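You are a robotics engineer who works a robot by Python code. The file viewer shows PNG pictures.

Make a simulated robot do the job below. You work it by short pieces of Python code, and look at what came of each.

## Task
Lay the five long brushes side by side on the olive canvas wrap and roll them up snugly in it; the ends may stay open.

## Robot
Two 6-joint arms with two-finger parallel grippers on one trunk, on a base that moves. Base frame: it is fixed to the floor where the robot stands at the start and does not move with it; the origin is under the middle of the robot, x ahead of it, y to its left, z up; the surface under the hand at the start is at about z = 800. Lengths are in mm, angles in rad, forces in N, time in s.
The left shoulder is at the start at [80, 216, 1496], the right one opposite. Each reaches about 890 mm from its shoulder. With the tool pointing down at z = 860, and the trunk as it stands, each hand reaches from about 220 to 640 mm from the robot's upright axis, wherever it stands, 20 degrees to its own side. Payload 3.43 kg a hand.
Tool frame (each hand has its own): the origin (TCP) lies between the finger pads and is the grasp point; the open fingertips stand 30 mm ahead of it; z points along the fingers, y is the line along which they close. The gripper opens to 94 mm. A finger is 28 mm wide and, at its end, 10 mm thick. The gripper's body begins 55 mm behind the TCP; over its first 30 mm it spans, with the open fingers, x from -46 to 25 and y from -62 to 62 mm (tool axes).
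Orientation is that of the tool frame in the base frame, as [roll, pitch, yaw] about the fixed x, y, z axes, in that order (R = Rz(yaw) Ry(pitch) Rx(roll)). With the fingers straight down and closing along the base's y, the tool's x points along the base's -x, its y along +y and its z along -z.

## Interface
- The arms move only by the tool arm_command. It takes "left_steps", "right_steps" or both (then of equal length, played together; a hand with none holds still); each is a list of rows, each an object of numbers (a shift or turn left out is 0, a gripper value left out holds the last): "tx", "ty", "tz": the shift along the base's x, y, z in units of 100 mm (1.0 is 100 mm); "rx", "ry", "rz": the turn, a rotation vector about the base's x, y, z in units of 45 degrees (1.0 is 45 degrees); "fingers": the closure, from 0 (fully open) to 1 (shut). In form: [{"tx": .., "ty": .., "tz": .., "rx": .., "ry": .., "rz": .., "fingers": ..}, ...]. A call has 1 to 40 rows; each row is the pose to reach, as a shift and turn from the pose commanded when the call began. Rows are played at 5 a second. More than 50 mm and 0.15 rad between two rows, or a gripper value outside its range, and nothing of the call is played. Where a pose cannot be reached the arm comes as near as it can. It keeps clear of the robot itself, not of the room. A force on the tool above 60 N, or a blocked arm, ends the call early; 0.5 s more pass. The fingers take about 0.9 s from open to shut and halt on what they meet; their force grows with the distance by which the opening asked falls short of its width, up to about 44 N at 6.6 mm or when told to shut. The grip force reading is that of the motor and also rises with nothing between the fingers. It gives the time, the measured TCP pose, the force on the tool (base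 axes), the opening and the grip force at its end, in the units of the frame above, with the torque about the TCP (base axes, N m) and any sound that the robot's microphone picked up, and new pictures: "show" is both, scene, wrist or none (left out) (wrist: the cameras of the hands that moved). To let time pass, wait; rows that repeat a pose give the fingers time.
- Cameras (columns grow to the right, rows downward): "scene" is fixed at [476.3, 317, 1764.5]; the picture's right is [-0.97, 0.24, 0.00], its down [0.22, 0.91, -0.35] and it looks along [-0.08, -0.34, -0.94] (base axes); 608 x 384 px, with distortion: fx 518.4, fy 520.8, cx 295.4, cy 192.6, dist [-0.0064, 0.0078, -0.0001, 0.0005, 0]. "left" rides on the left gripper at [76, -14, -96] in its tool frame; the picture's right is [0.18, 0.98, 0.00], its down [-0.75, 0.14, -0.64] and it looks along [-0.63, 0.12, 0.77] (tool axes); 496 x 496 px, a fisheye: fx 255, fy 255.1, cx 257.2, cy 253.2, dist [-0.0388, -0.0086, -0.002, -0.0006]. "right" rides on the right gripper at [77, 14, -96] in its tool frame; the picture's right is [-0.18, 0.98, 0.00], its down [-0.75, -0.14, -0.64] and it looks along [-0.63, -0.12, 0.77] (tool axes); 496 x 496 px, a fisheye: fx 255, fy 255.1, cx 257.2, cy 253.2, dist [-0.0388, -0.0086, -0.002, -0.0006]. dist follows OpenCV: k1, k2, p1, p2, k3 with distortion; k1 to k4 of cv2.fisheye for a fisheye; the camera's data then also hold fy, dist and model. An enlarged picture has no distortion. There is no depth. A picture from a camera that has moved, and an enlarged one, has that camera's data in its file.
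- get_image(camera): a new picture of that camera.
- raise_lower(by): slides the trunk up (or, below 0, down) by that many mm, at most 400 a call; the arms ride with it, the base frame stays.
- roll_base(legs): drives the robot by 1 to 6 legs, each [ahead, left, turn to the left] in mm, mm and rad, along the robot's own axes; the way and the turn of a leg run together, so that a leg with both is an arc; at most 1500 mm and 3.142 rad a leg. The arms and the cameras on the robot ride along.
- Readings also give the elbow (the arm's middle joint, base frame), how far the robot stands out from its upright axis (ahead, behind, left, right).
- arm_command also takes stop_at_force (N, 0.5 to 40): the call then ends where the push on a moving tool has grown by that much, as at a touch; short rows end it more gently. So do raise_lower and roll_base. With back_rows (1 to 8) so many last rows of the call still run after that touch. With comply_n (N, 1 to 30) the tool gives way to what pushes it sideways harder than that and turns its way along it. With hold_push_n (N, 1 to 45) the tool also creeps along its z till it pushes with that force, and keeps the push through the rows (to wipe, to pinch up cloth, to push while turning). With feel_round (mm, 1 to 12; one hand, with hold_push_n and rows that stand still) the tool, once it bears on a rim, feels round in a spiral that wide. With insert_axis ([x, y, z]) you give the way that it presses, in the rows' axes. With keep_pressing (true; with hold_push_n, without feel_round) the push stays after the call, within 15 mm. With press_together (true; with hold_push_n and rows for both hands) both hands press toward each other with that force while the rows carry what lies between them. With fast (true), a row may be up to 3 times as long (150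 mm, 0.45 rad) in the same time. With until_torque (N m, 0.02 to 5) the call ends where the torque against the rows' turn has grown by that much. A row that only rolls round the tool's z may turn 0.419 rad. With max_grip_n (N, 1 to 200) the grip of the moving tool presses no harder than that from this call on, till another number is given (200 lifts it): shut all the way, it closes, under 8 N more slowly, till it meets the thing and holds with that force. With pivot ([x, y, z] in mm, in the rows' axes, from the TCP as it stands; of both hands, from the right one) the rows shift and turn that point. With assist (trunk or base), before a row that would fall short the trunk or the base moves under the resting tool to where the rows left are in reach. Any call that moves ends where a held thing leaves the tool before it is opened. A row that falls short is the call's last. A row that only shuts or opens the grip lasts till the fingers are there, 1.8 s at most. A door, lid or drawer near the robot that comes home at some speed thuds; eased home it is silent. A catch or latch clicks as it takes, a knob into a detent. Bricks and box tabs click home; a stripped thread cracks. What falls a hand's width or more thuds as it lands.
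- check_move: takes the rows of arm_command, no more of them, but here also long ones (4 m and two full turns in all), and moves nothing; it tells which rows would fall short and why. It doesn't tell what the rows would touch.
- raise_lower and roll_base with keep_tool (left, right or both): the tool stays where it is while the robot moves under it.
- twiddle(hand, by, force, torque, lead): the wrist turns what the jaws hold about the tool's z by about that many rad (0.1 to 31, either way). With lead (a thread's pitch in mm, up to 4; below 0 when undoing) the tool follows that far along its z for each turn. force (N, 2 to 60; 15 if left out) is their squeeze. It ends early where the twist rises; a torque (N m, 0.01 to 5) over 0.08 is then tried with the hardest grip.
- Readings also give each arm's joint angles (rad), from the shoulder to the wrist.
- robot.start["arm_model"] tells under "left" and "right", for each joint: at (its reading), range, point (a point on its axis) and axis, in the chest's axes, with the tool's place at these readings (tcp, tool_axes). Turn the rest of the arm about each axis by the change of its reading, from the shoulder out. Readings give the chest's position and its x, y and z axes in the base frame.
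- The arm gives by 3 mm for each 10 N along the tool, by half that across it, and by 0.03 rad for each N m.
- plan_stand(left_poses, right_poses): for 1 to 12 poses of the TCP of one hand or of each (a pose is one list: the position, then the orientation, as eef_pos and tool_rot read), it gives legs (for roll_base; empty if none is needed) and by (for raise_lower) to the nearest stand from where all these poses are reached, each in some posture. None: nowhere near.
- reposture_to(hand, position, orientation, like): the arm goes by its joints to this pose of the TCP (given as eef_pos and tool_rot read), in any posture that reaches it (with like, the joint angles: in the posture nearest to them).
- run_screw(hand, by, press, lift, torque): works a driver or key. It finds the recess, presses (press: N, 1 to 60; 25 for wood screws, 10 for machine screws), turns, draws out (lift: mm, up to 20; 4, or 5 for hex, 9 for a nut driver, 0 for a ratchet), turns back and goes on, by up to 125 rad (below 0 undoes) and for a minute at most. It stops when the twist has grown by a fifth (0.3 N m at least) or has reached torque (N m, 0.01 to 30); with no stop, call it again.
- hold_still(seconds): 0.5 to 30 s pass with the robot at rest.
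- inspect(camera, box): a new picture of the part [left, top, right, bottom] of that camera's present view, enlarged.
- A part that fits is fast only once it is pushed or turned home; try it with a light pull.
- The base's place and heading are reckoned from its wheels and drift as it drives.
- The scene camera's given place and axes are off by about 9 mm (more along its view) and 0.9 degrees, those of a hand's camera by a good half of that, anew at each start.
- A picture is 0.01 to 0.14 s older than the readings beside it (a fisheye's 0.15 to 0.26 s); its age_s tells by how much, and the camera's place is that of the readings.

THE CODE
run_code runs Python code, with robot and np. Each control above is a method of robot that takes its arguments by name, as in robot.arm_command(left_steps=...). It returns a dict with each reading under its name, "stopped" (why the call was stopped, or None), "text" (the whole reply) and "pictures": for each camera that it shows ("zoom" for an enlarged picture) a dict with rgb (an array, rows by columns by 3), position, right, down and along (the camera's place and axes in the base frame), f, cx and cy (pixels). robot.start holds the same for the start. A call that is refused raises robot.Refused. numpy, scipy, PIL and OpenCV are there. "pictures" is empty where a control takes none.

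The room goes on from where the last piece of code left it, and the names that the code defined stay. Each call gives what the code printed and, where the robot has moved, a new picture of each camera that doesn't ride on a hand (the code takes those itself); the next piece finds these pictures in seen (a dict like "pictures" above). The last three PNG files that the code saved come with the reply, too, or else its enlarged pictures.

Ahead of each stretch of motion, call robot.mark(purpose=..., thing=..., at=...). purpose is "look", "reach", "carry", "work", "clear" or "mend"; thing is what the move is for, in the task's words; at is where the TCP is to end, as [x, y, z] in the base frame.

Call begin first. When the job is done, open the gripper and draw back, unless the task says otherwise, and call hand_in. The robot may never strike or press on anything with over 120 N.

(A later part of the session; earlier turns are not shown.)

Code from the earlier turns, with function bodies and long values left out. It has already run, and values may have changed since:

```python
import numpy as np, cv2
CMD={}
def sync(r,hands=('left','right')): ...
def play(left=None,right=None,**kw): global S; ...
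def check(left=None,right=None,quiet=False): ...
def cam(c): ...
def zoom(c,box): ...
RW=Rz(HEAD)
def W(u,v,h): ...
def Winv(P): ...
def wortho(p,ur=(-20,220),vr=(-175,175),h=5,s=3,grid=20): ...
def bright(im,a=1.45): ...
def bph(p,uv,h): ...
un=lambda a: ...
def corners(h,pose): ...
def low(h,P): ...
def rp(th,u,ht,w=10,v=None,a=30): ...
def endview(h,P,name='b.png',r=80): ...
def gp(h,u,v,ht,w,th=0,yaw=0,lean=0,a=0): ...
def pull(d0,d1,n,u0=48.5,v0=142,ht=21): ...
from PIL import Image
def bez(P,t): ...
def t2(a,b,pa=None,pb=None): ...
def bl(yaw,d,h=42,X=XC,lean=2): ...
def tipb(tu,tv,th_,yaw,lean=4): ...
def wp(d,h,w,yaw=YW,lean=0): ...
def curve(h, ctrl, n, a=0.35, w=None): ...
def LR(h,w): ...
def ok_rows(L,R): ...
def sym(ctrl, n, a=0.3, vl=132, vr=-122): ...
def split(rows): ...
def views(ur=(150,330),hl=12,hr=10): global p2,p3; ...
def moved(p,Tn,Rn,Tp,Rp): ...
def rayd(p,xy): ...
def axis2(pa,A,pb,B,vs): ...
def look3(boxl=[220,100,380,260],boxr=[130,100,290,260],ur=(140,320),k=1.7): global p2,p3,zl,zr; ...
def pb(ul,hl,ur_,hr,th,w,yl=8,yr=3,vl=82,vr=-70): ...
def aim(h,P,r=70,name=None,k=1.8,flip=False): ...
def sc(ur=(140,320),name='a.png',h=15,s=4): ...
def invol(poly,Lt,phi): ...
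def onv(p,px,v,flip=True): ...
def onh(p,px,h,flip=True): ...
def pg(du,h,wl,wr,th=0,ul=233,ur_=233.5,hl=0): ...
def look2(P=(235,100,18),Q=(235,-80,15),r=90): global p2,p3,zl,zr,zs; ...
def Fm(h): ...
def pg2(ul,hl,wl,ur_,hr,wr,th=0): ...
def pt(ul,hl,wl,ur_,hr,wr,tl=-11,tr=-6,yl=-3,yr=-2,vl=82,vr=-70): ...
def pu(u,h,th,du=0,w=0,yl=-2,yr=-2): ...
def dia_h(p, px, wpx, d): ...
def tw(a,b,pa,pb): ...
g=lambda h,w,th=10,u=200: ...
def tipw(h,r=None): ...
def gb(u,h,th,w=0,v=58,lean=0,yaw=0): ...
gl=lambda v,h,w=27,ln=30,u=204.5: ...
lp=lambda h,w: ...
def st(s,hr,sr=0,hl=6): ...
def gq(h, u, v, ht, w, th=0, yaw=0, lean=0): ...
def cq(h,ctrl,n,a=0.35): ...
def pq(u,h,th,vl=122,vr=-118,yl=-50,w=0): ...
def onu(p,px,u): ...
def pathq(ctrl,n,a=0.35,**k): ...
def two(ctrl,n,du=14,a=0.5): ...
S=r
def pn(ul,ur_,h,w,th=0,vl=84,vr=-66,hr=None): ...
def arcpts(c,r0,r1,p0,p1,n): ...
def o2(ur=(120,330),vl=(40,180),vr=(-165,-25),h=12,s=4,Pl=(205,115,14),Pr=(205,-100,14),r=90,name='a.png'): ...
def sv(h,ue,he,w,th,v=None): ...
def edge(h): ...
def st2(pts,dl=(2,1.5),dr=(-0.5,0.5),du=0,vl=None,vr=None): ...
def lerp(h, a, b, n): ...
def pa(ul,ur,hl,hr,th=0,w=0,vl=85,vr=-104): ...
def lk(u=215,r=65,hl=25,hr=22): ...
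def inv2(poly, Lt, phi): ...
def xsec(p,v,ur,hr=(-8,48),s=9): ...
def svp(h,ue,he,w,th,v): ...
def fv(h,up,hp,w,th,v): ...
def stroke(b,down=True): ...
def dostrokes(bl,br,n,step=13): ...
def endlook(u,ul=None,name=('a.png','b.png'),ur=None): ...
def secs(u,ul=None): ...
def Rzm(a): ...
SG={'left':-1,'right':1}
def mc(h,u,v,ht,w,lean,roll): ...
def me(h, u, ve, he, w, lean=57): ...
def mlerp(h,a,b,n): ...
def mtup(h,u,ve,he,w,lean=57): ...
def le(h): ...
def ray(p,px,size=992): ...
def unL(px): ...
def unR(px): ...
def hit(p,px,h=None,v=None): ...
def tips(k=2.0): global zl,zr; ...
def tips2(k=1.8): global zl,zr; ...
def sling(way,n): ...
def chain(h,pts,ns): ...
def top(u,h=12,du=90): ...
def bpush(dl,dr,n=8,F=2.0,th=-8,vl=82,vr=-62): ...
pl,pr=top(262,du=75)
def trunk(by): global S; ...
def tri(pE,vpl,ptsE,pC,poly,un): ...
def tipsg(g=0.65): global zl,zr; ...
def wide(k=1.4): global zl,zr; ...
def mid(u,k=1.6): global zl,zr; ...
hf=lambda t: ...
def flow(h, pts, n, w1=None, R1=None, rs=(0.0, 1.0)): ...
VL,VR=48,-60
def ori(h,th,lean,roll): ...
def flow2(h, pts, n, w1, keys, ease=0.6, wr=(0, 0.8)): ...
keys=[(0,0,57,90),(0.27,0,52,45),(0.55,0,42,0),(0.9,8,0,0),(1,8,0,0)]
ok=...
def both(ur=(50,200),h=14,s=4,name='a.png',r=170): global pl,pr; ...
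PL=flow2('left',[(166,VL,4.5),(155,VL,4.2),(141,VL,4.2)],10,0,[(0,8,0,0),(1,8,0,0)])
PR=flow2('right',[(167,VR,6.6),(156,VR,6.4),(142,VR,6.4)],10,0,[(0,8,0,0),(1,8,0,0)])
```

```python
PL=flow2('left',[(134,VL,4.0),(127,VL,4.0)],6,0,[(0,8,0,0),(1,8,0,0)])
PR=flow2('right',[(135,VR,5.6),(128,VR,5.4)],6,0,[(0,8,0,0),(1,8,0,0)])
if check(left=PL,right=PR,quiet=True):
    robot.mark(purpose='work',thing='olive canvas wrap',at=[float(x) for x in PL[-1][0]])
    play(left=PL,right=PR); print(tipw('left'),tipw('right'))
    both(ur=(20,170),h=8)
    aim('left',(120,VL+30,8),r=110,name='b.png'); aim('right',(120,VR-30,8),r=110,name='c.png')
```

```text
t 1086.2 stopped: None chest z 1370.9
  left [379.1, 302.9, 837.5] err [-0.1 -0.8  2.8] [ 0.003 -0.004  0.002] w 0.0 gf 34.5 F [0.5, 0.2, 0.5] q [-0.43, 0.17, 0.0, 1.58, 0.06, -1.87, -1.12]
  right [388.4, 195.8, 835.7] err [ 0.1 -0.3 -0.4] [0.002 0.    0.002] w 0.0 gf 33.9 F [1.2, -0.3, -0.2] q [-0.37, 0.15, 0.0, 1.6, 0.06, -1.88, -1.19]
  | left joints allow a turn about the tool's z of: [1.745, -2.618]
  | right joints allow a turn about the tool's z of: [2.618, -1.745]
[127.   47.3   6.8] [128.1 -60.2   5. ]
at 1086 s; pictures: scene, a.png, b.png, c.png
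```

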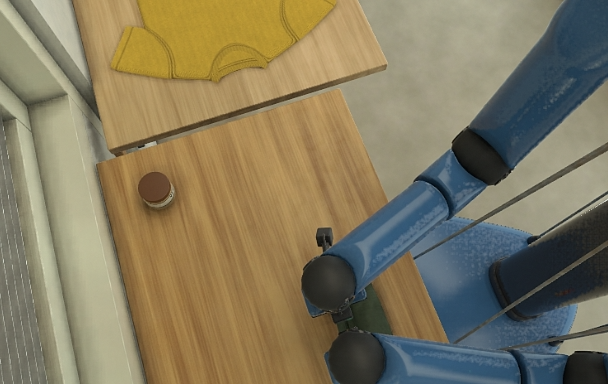

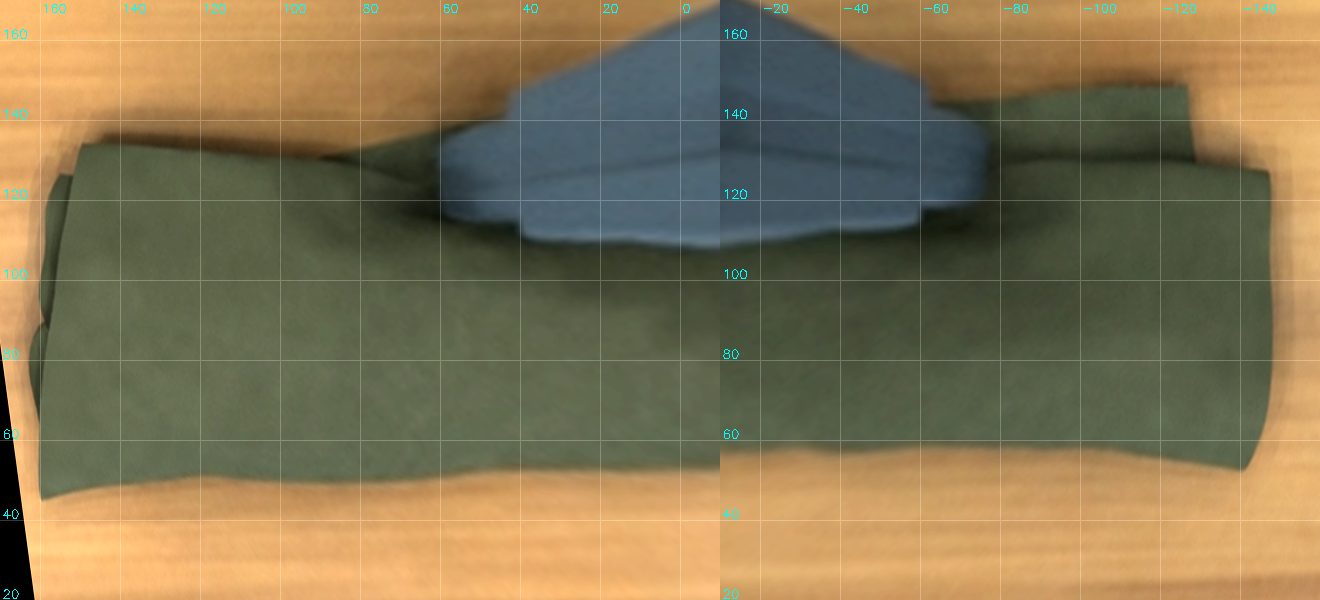

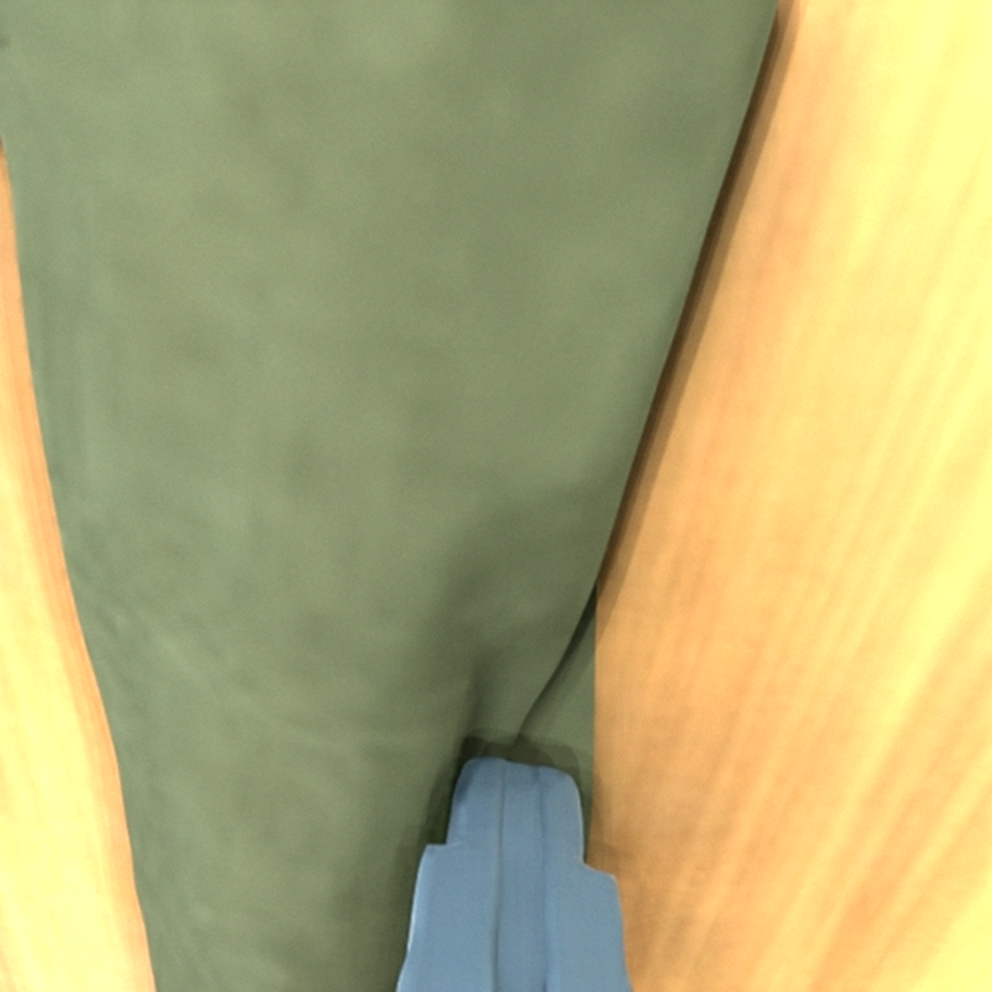

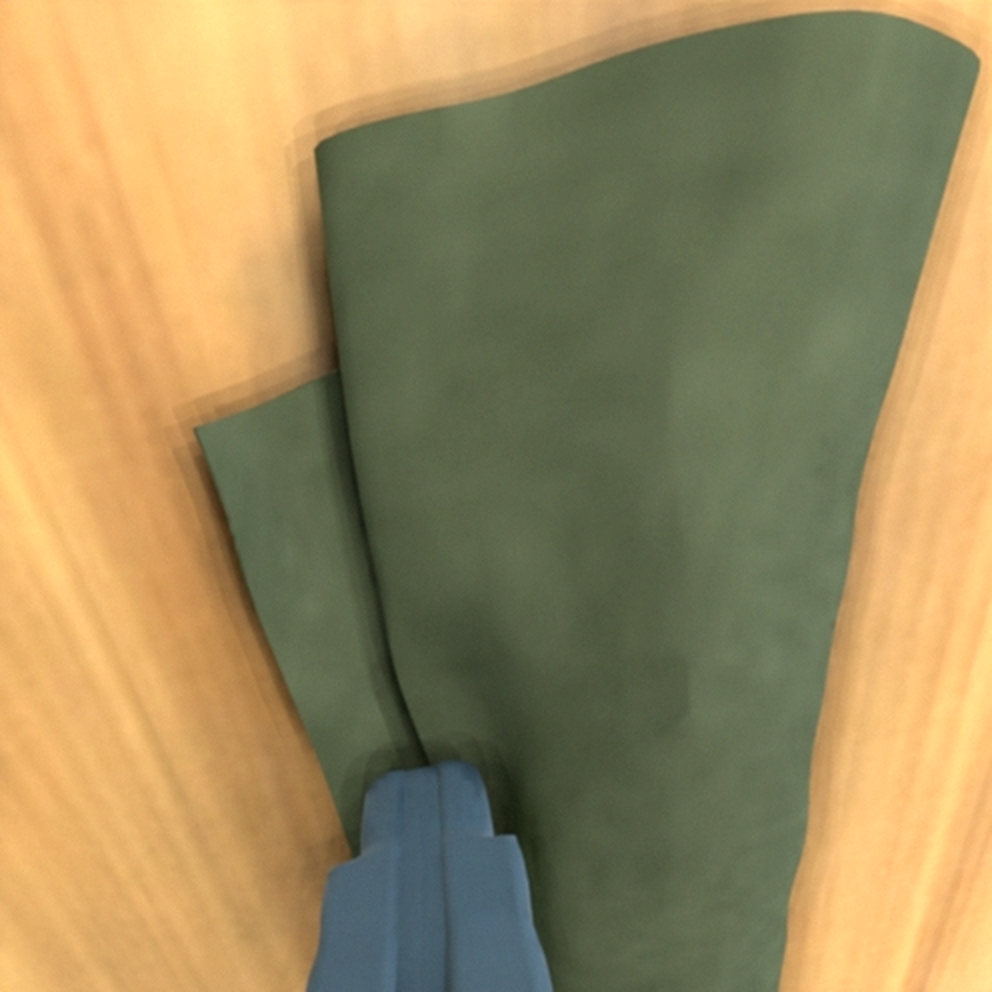

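```python
def cinch(ws,F=3.0,pre=3,drag=0.0):
    P={}
    for h in ('left','right'):
        T0,R0,w0=CMD[h]; y=R0[:,1]*(1 if (RW.T@R0[:,1])[0]>0 else -1)   # toward the far finger
        far=RW[:,0]
        rows=[[T0.copy(),R0,w0] for _ in range(pre)]
        for w in ws: rows.append([T0-y*(w-w0)/2+far*drag*(w-w0),R0,w])
        rows.append(rows[-1]); P[h]=rows
    robot.mark(purpose='work',thing='olive canvas wrap',at=[float(x) for x in P['left'][-1][0]])
    if check(left=P['left'],right=P['right'],quiet=True):
        play(left=P['left'],right=P['right'],hold_push_n=F); print(tipw('left'),tipw('right'))
def look3(u0=10,uc=110):
    both(ur=(u0,u0+150),h=8)
    aim('left',(uc,VL+35,8),r=120,name='b.png'); aim('right',(uc,VR-30,8),r=120,name='c.png')
cinch([4,7.5,11,14.5,18])
look3()
```

```text
t 1088.4 stopped: None chest z 1370.9
  left [369.7, 301.6, 833.3] err [-0.6 -1.4 -2.7] [ 0.003 -0.004  0.   ] w 17.5 gf 0.0 F [2.1, 0.3, 2.5] q [-0.44, 0.15, 0.0, 1.6, 0.06, -1.87, -1.12]
  right [379.7, 195.6, 834.3] err [ 0.3  0.2 -3.1] [ 0.004 -0.002  0.004] w 18.1 gf 0.1 F [0.8, 0.9, 0.8] q [-0.38, 0.13, 0.0, 1.63, 0.06, -1.88, -1.18]
  | left joints allow a turn about the tool's z of: [1.745, -2.618]
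  | right joints allow a turn about the tool's z of: [2.443, -1.745]
[117.5  46.7   2.6] [119.4 -59.7   3.6]
at 1088 s; pictures: scene, a.png, b.png, c.png
```

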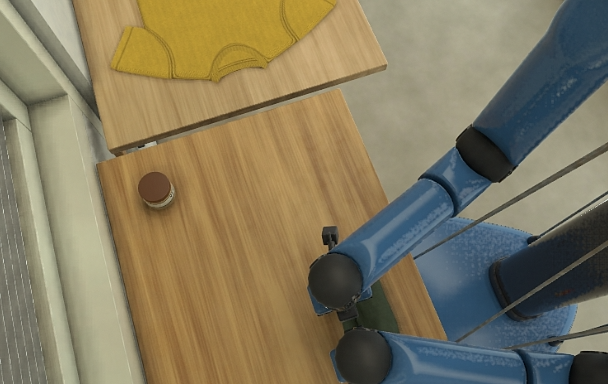

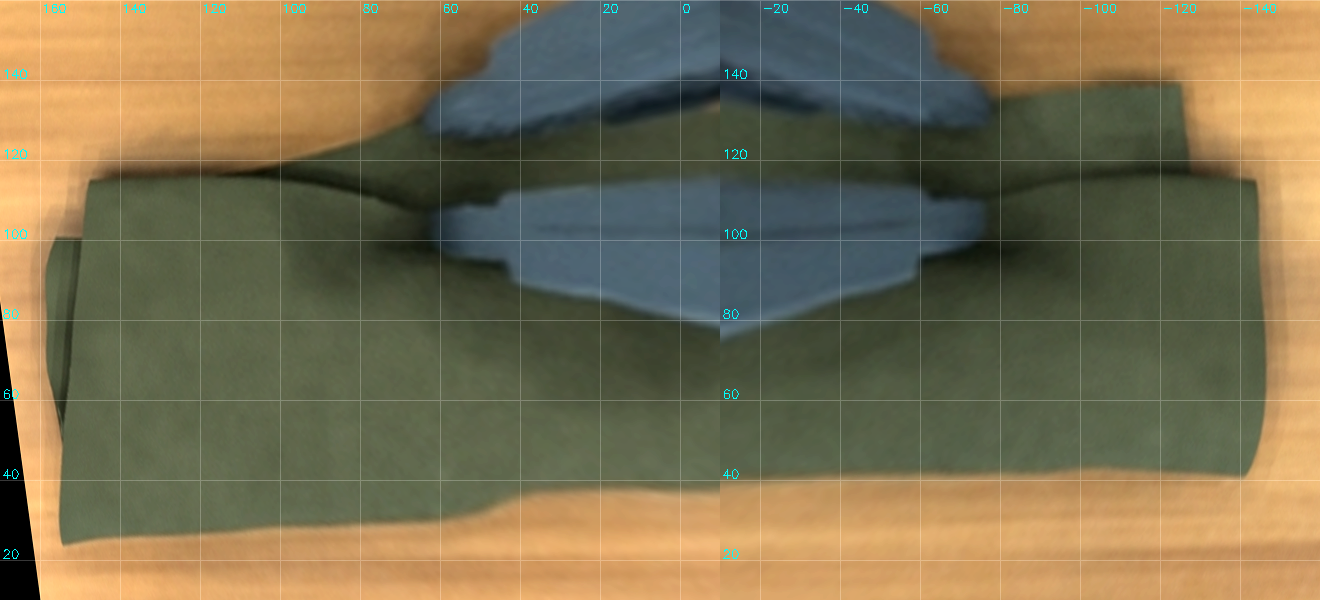

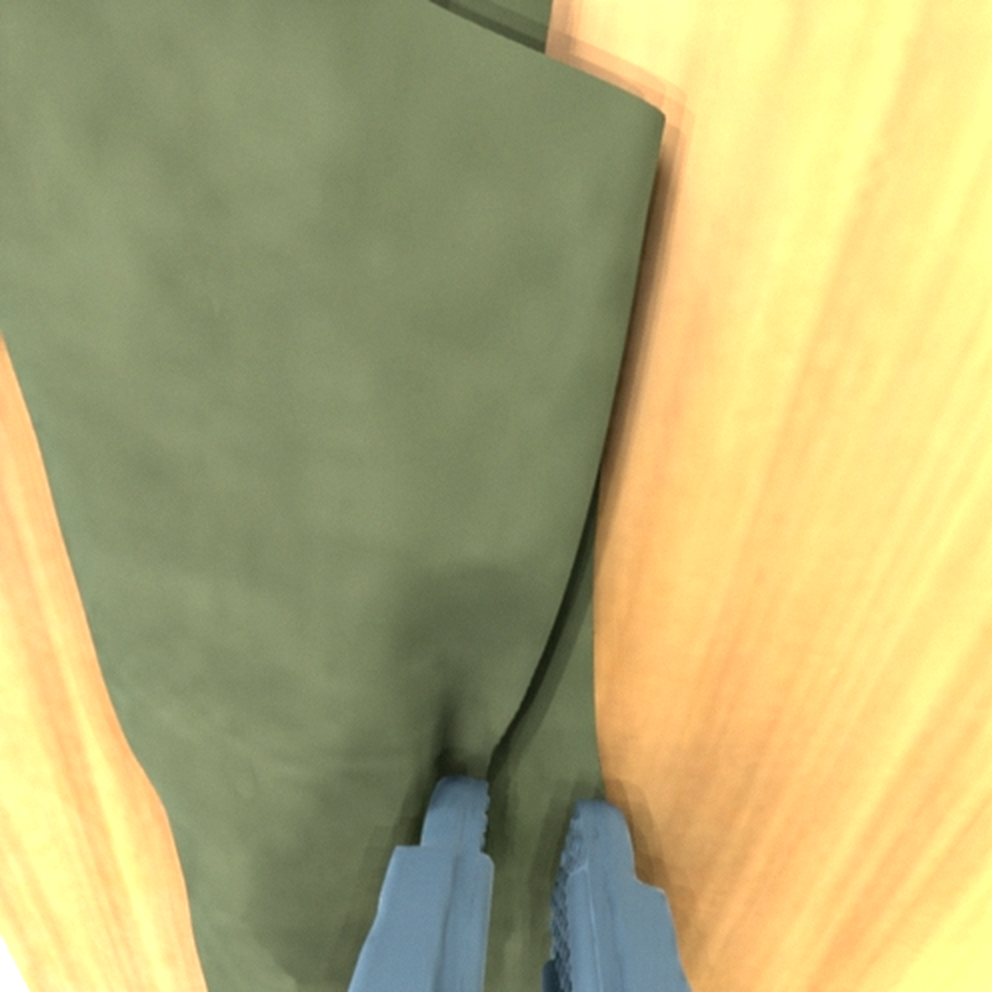

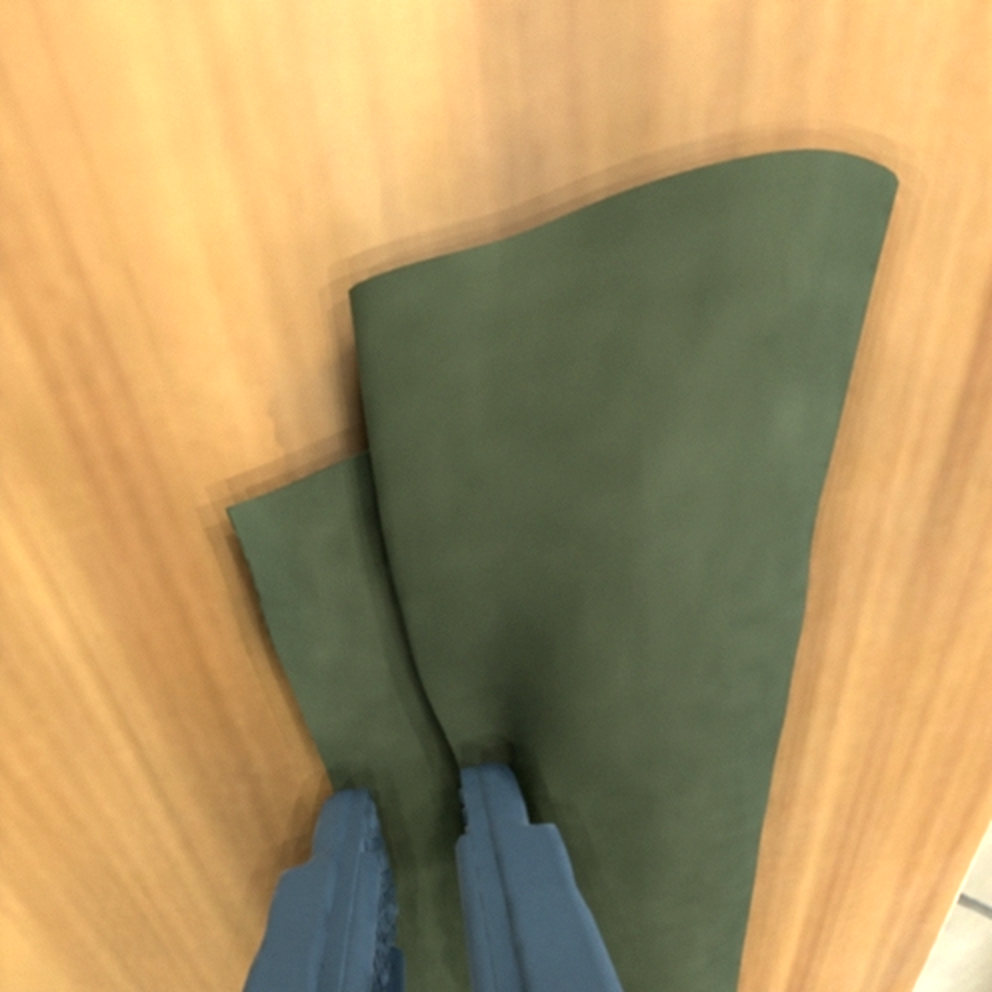

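```python
cinch([22,26.5,31],F=3.5,pre=1)
look3(u0=0,uc=100)
```

```text
t 1089.7 stopped: None chest z 1370.9
  left [364.6, 302.4, 833.3] err [ 1.3  1.3 -0.9] [-0.003 -0.003  0.002] w 30.3 gf 0.0 F [1.4, 0.1, 4.4] q [-0.44, 0.13, 0.0, 1.62, 0.06, -1.87, -1.11]
  right [373.0, 195.2, 834.3] err [-0.3  0.1 -0.9] [-0.001 -0.002 -0.003] w 30.8 gf 0.0 F [1.2, -1.0, 2.3] q [-0.39, 0.11, 0.0, 1.65, 0.06, -1.88, -1.17]
  | left joints allow a turn about the tool's z of: [1.745, -2.618]
  | right joints allow a turn about the tool's z of: [2.618, -1.745]
[112.5  47.8   2.6] [112.8 -59.6   3.6]
at 1092 s; pictures: scene, a.png, b.png, c.png
```

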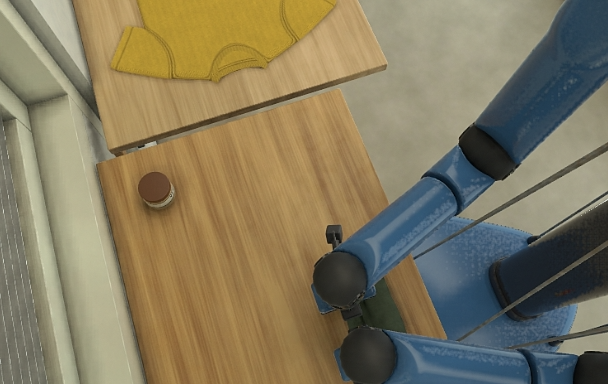

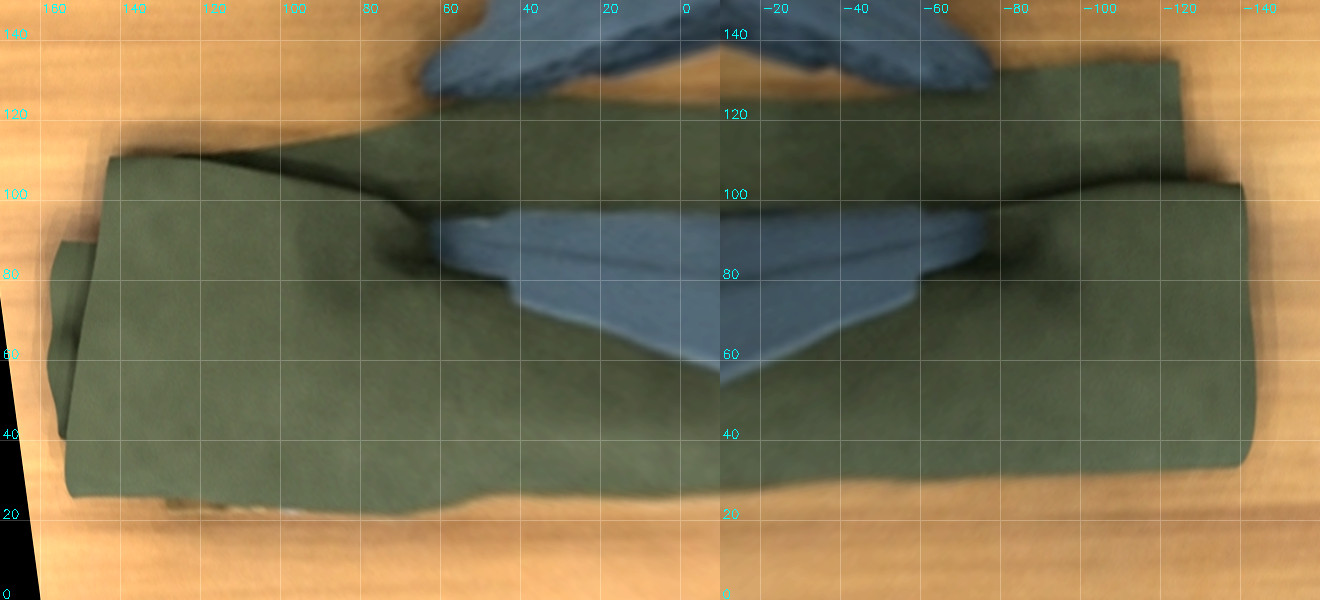

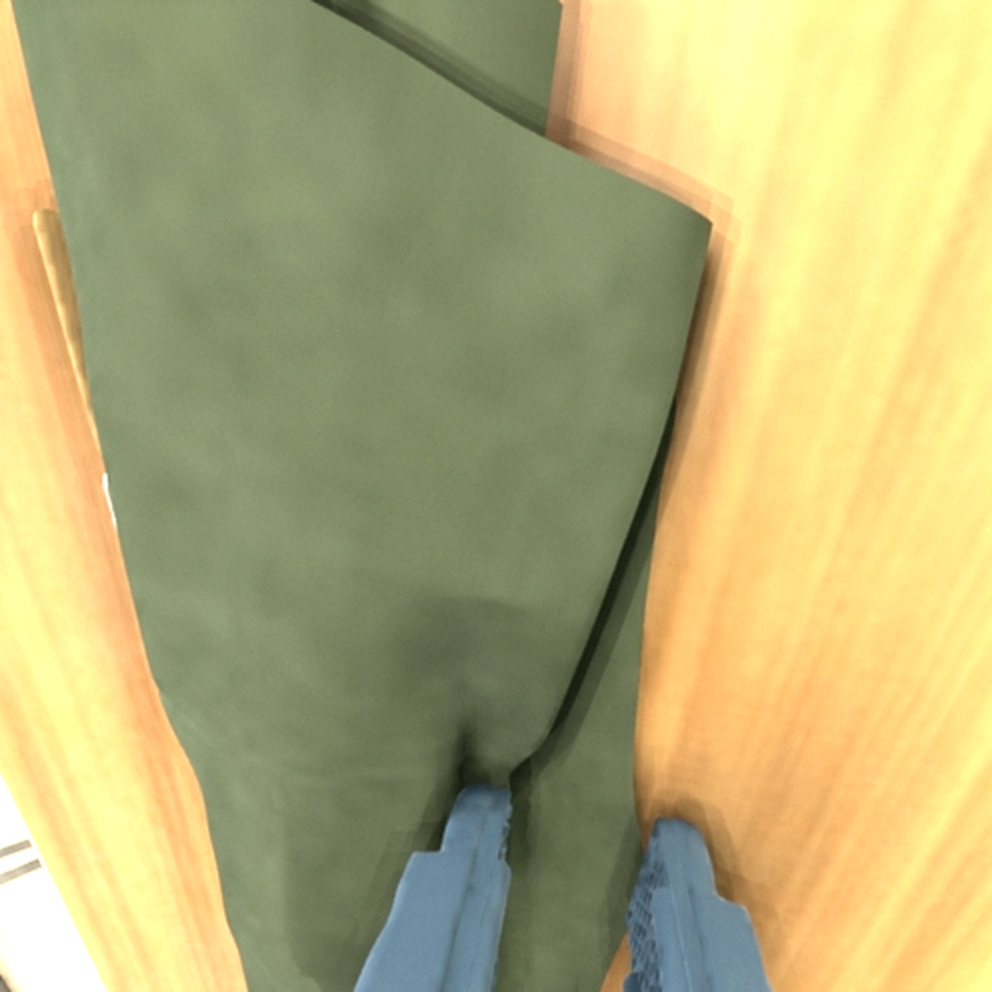

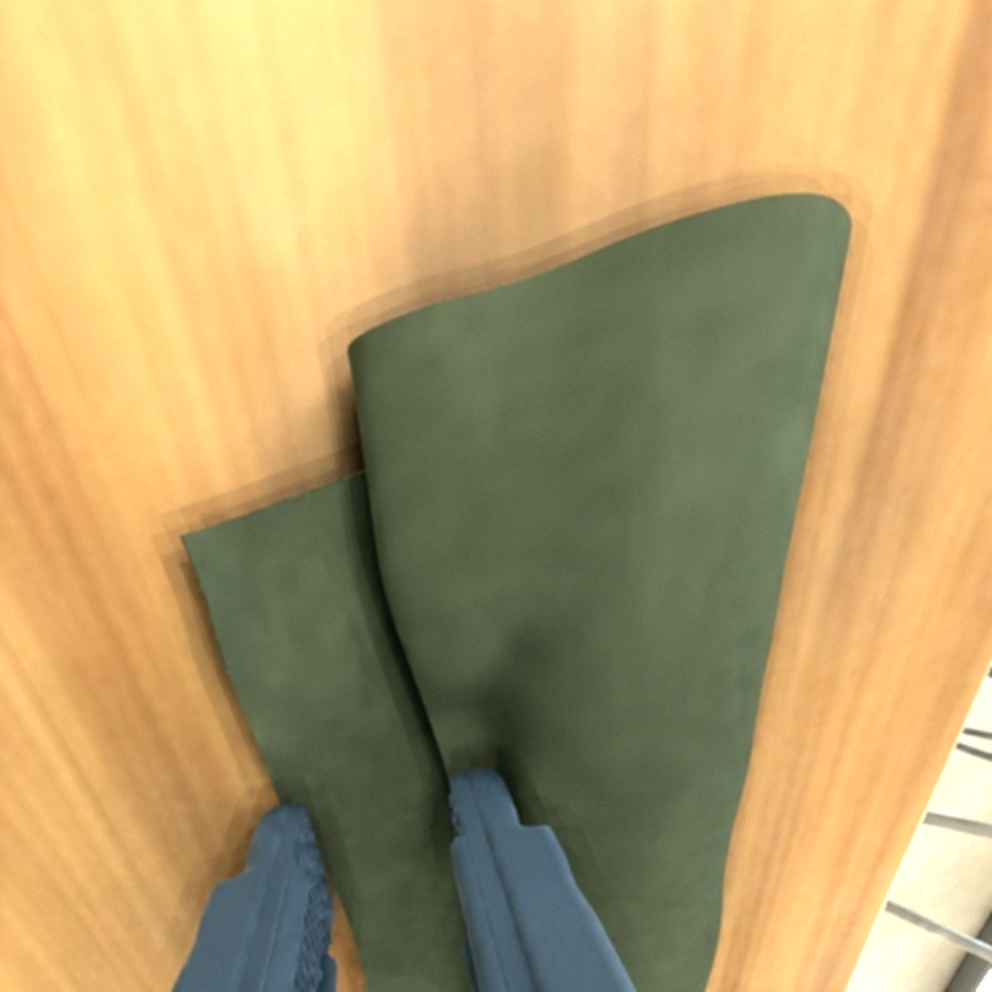

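```python
p=aim('left',(35,105,12),r=60,name='a.png',k=1.5)
z=zoom('scene',[300,270,420,384]); Image.fromarray(bright(z['rgb'],1.6)).save('b.png')
Image.fromarray(np.hstack([bright(cam('left')['rgb']),bright(cam('right')['rgb'])])).resize((1488,744),Image.LANCZOS).save('c.png')
print(Winv(np.array(p['position'])))
```

```text
[114.28201781 119.71269868 120.72698843]
at 1096 s; pictures: a.png, b.png, c.png
```

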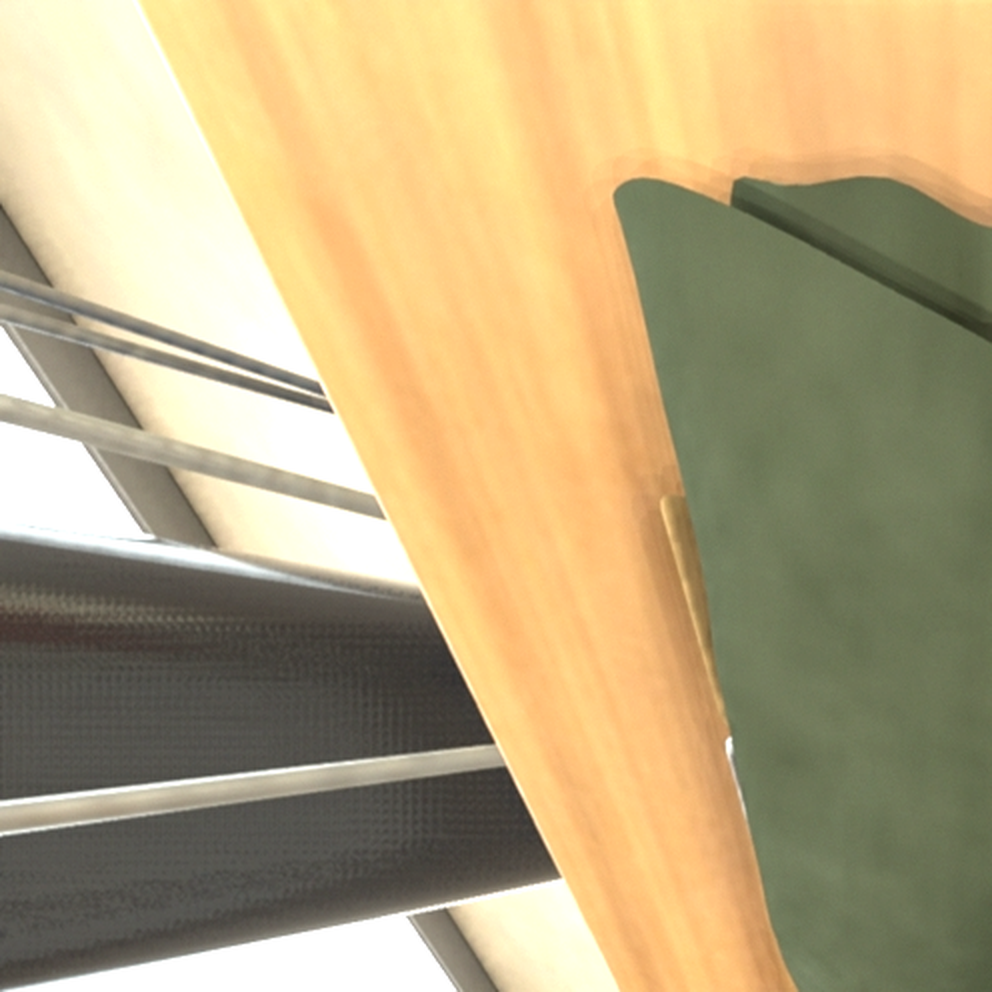

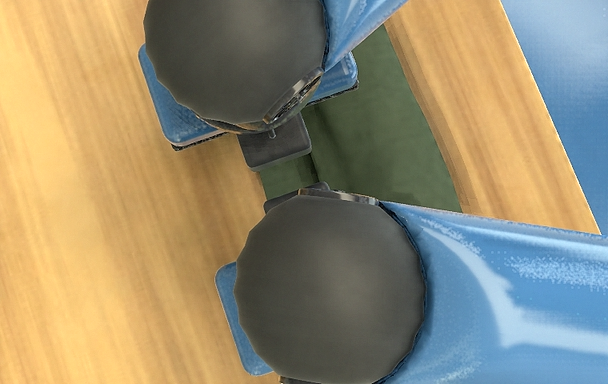

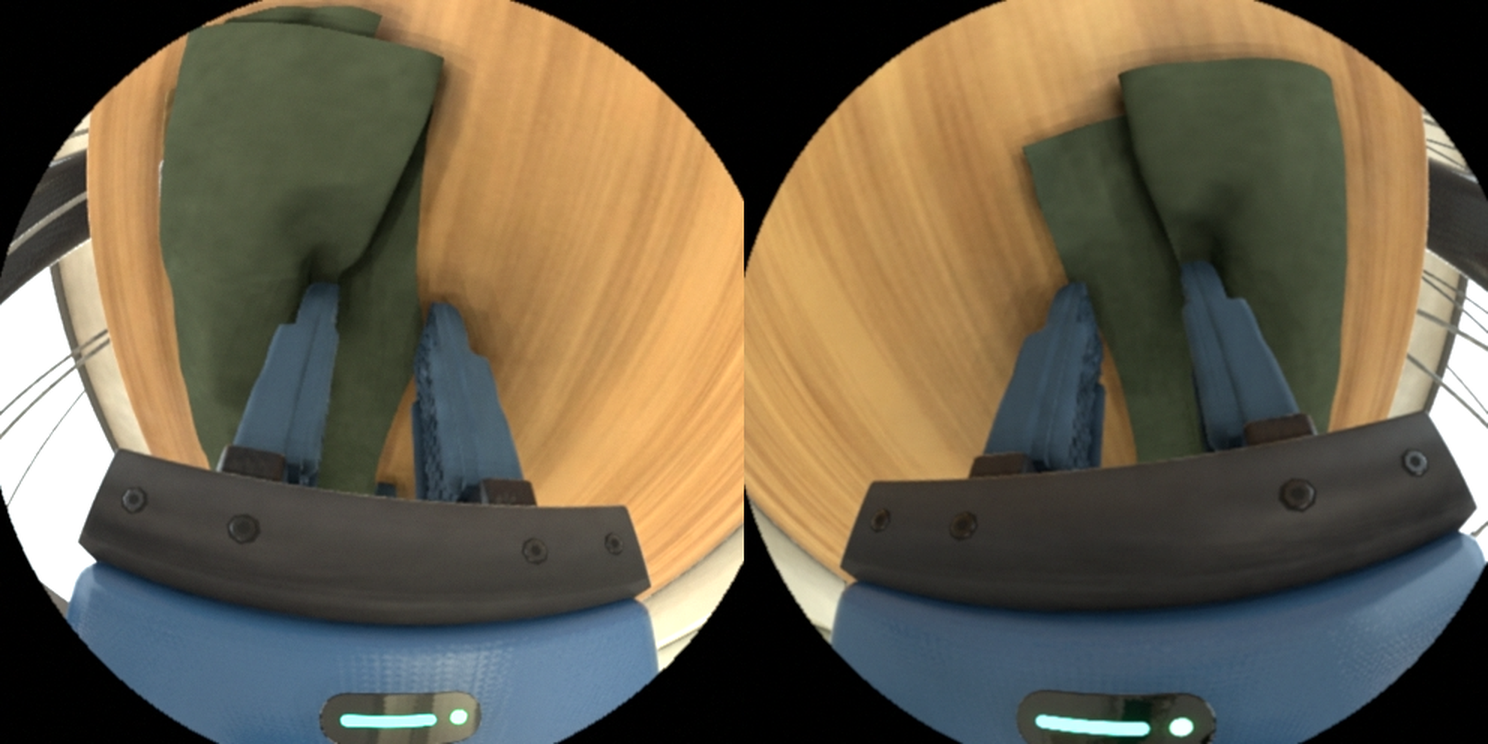

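```python
sync(S)
k=[(0,8,0,0),(0.3,8,0,0),(1,0,0,0)]
PL=flow2('left',[(116,48,22),(100,49,52),(55,52,58),(22,55,52)],12,20,k,wr=(0.0,0.3))
PR=flow2('right',[(116,-60,22),(100,-60,52),(55,-60,58),(22,-60,52)],12,20,k,wr=(0.0,0.3))
if check(left=PL,right=PR):
    robot.mark(purpose='mend',thing='long brushes',at=[float(x) for x in PL[-1][0]])
    play(left=PL,right=PR); print(tipw('left'),tipw('right'))
    pl=aim('left',(55,100,10),r=150); pr=aim('right',(55,-90,10),r=150)
    A=wortho(pl,ur=(0,150),vr=(10,170),h=10,s=4); B=wortho(pr,ur=(0,150),vr=(-160,-10),h=10,s=4)
    Image.fromarray(bright(np.hstack([A,B]),1.2)).save('a.png')
    aim('left',(40,95,10),r=90,name='b.png',k=1.5); aim('right',(45,-95,10),r=90,name='c.png')
```

```text
check 12 [(19.1, 0.017), (19.0, 0.017)] right hand would fall short: row 6, 7 (row 6: joint 5 at its end (1 is at the shoulder); short by 9.0 mm and 0.0 rad; another posture of the arm reaches the last pose; with assist the robot looks for a place from which the rows are in reach)
at 1100 s; pictures: scene
```

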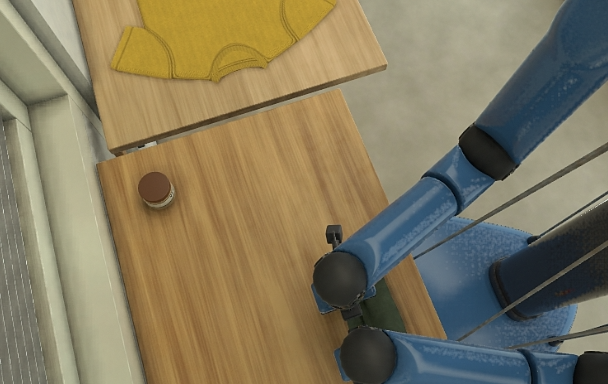

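```python
k=[(0,8,0,0),(0.15,8,0,0),(0.5,-3,0,0),(1,-8,0,0)]
PL=flow2('left',[(116,48,22),(100,49,48),(60,52,52),(34,55,48)],12,20,k,wr=(0.0,0.3))
PR=flow2('right',[(116,-60,22),(100,-60,48),(60,-60,52),(34,-60,48)],12,20,k,wr=(0.0,0.3))
def near3(uc=55):
    global pl,pr
    pl=aim('left',(uc,100,10),r=150); pr=aim('right',(uc,-90,10),r=150)
    A=wortho(pl,ur=(uc-55,uc+95),vr=(10,170),h=10,s=4); B=wortho(pr,ur=(uc-55,uc+95),vr=(-160,-10),h=10,s=4)
    Image.fromarray(bright(np.hstack([A,B]),1.2)).save('a.png')
    aim('left',(uc-15,95,10),r=100,name='b.png',k=1.5); aim('right',(uc-10,-95,10),r=100,name='c.png')
if check(left=PL,right=PR):
    robot.mark(purpose='mend',thing='long brushes',at=[float(x) for x in PL[-1][0]])
    play(left=PL,right=PR); print(tipw('left'),tipw('right'))
    near3()
```

```text
check 12 [(16.4, 0.046), (16.1, 0.046)] every row is in reach
t 1106.7 stopped: None chest z 1370.9
  left [276.9, 301.3, 878.0] err [-0.7 -1.8 -0.7] [0.004 0.006 0.006] w 19.6 gf 0.0 F [-0.1, -0.5, 0.7] q [-0.65, -0.19, 0.0, 2.11, -0.09, -1.81, -0.95]
  right [286.0, 188.7, 877.8] err [-0.2  0.3 -0.9] [-0.001  0.004 -0.001] w 19.9 gf 0.0 F [-0.4, 0.3, 0.3] q [-0.6, -0.22, 0.0, 2.13, -0.08, -1.8, -1.0]
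  | left joints allow a turn about the tool's z of: [1.92, -3.84]
  | right joints allow a turn about the tool's z of: [4.014, -1.92]
[33.  53.4 47.3] [ 33.7 -59.7  47.1]
at 1107 s; pictures: scene, a.png, b.png, c.png
```

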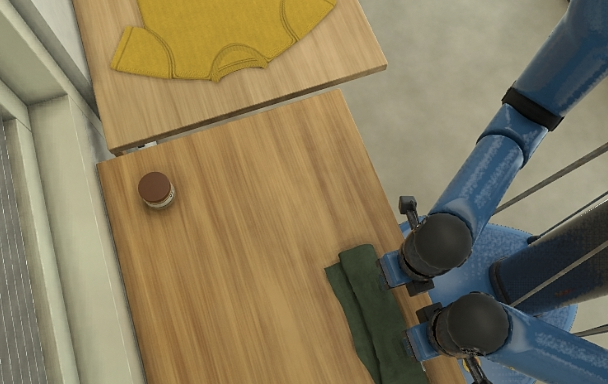

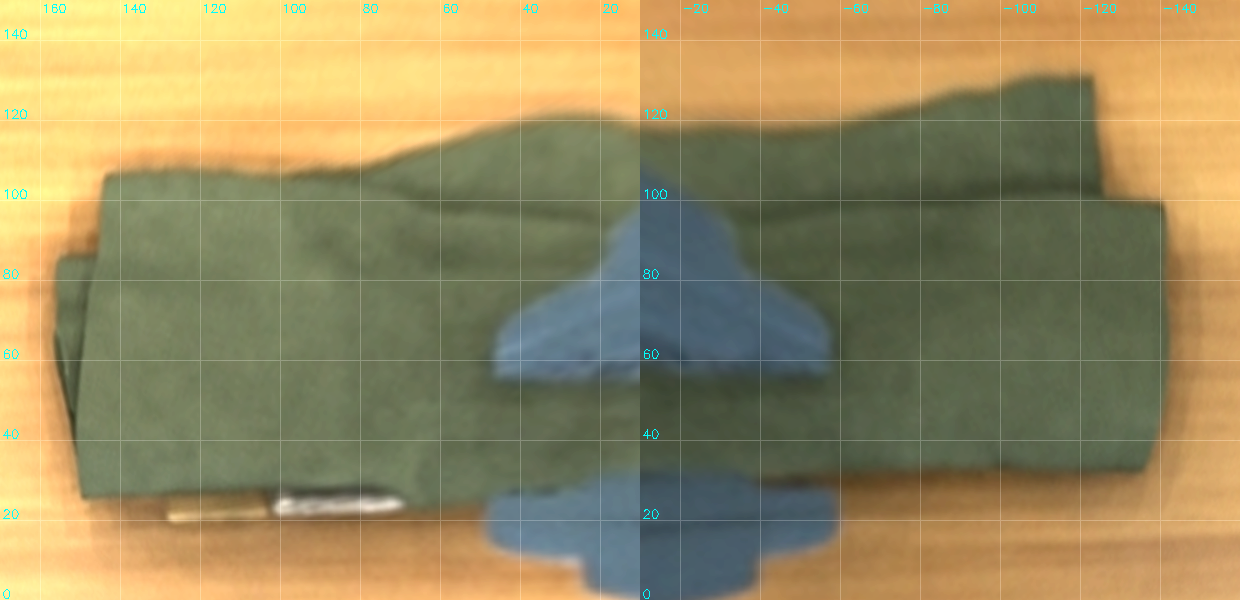

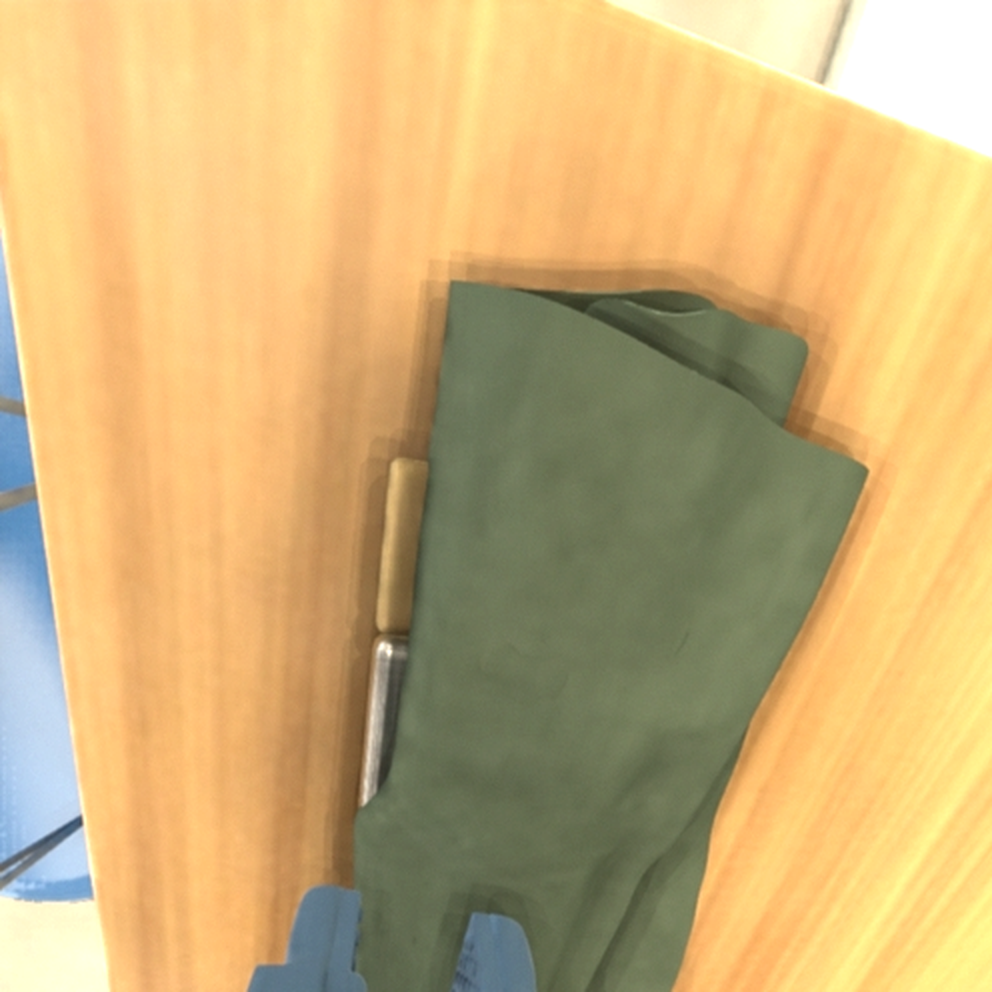

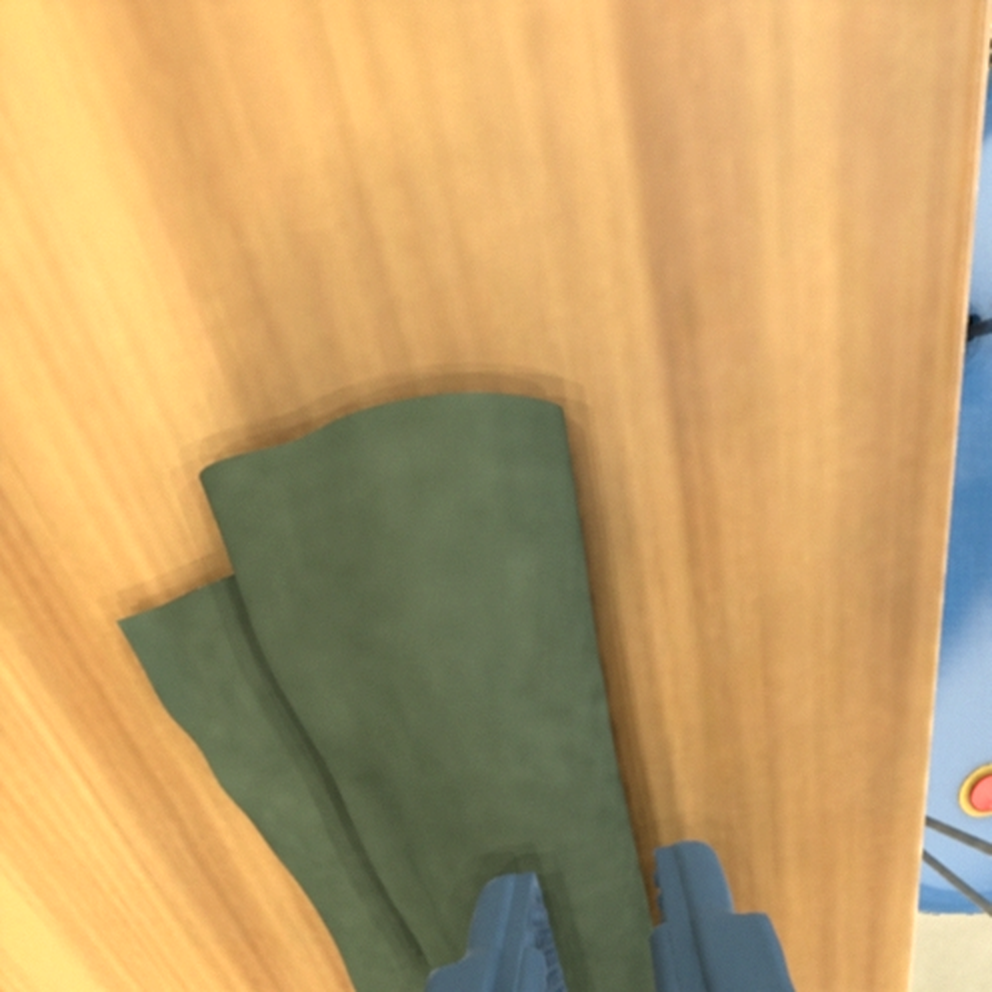

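```python
k=[(0,-8,0,0),(1,0,48,0)]
PL=flow2('left',[(42,110,56),(56,170,50),(62,192,34)],13,86,k)
PR=flow2('right',[(44,-105,56),(58,-158,50),(64,-177,34)],13,86,k)
print(low('left',PL),low('right',PR))
if check(left=PL,right=PR):
    robot.mark(purpose='mend',thing='long brushes',at=[float(x) for x in PL[-1][0]])
    play(left=PL,right=PR); print(tipw('left'),tipw('right'))
    pL=aim('left',(60,145,14),r=75); pR=aim('right',(64,-125,12),r=75)
    g=lambda z,k=0.6:(255*(z['rgb']/255.)**k).astype(np.uint8)
    Image.fromarray(g(pL)).resize((992,992),Image.LANCZOS).save('a.png'); Image.fromarray(g(pR)).resize((992,992),Image.LANCZOS).save('b.png')
    z=zoom('scene',[290,230,510,384]); Image.fromarray(bright(wortho(z,ur=(0,150),vr=(-160,110),h=12,s=4))).save('c.png')
```

```text
[45.7, 46.1, 46.9, 47.9, 48.5, 47.9, 46.3, 43.8, 41.1, 37.3, 31.7, 27.2, 23.6] [45.7, 46.1, 47.0, 48.1, 48.6, 47.8, 46.1, 43.6, 40.8, 36.8, 31.4, 27.0, 23.6]
check 13 [(20.3, 0.065), (18.1, 0.065)] every row is in reach
t 1110.1 stopped: None chest z 1370.9
  left [296.9, 465.6, 854.0] err [-0.9  1.3 -1.1] [-0.001  0.004  0.003] w 86.0 gf 0.0 F [-0.8, 0.1, 0.8] q [0.48, -0.1, 0.0, 1.74, 0.8, -1.97, -1.85]
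  right [329.6, 51.1, 853.4] err [-1.2 -1.  -1.7] [ 0.    -0.     0.001] w 86.1 gf 0.0 F [0.8, -0.1, 0.6] q [0.46, -0.1, 0.0, 1.74, 0.8, -1.96, -1.84]
  | left joints allow a turn about the tool's z of: [1.047, -4.712]
  | right joints allow a turn about the tool's z of: [4.712, -1.047]
[ 61.2 193.3  32.9] [  62.7 -177.9   32.3]
at 1110 s; pictures: scene, a.png, b.png, c.png
```

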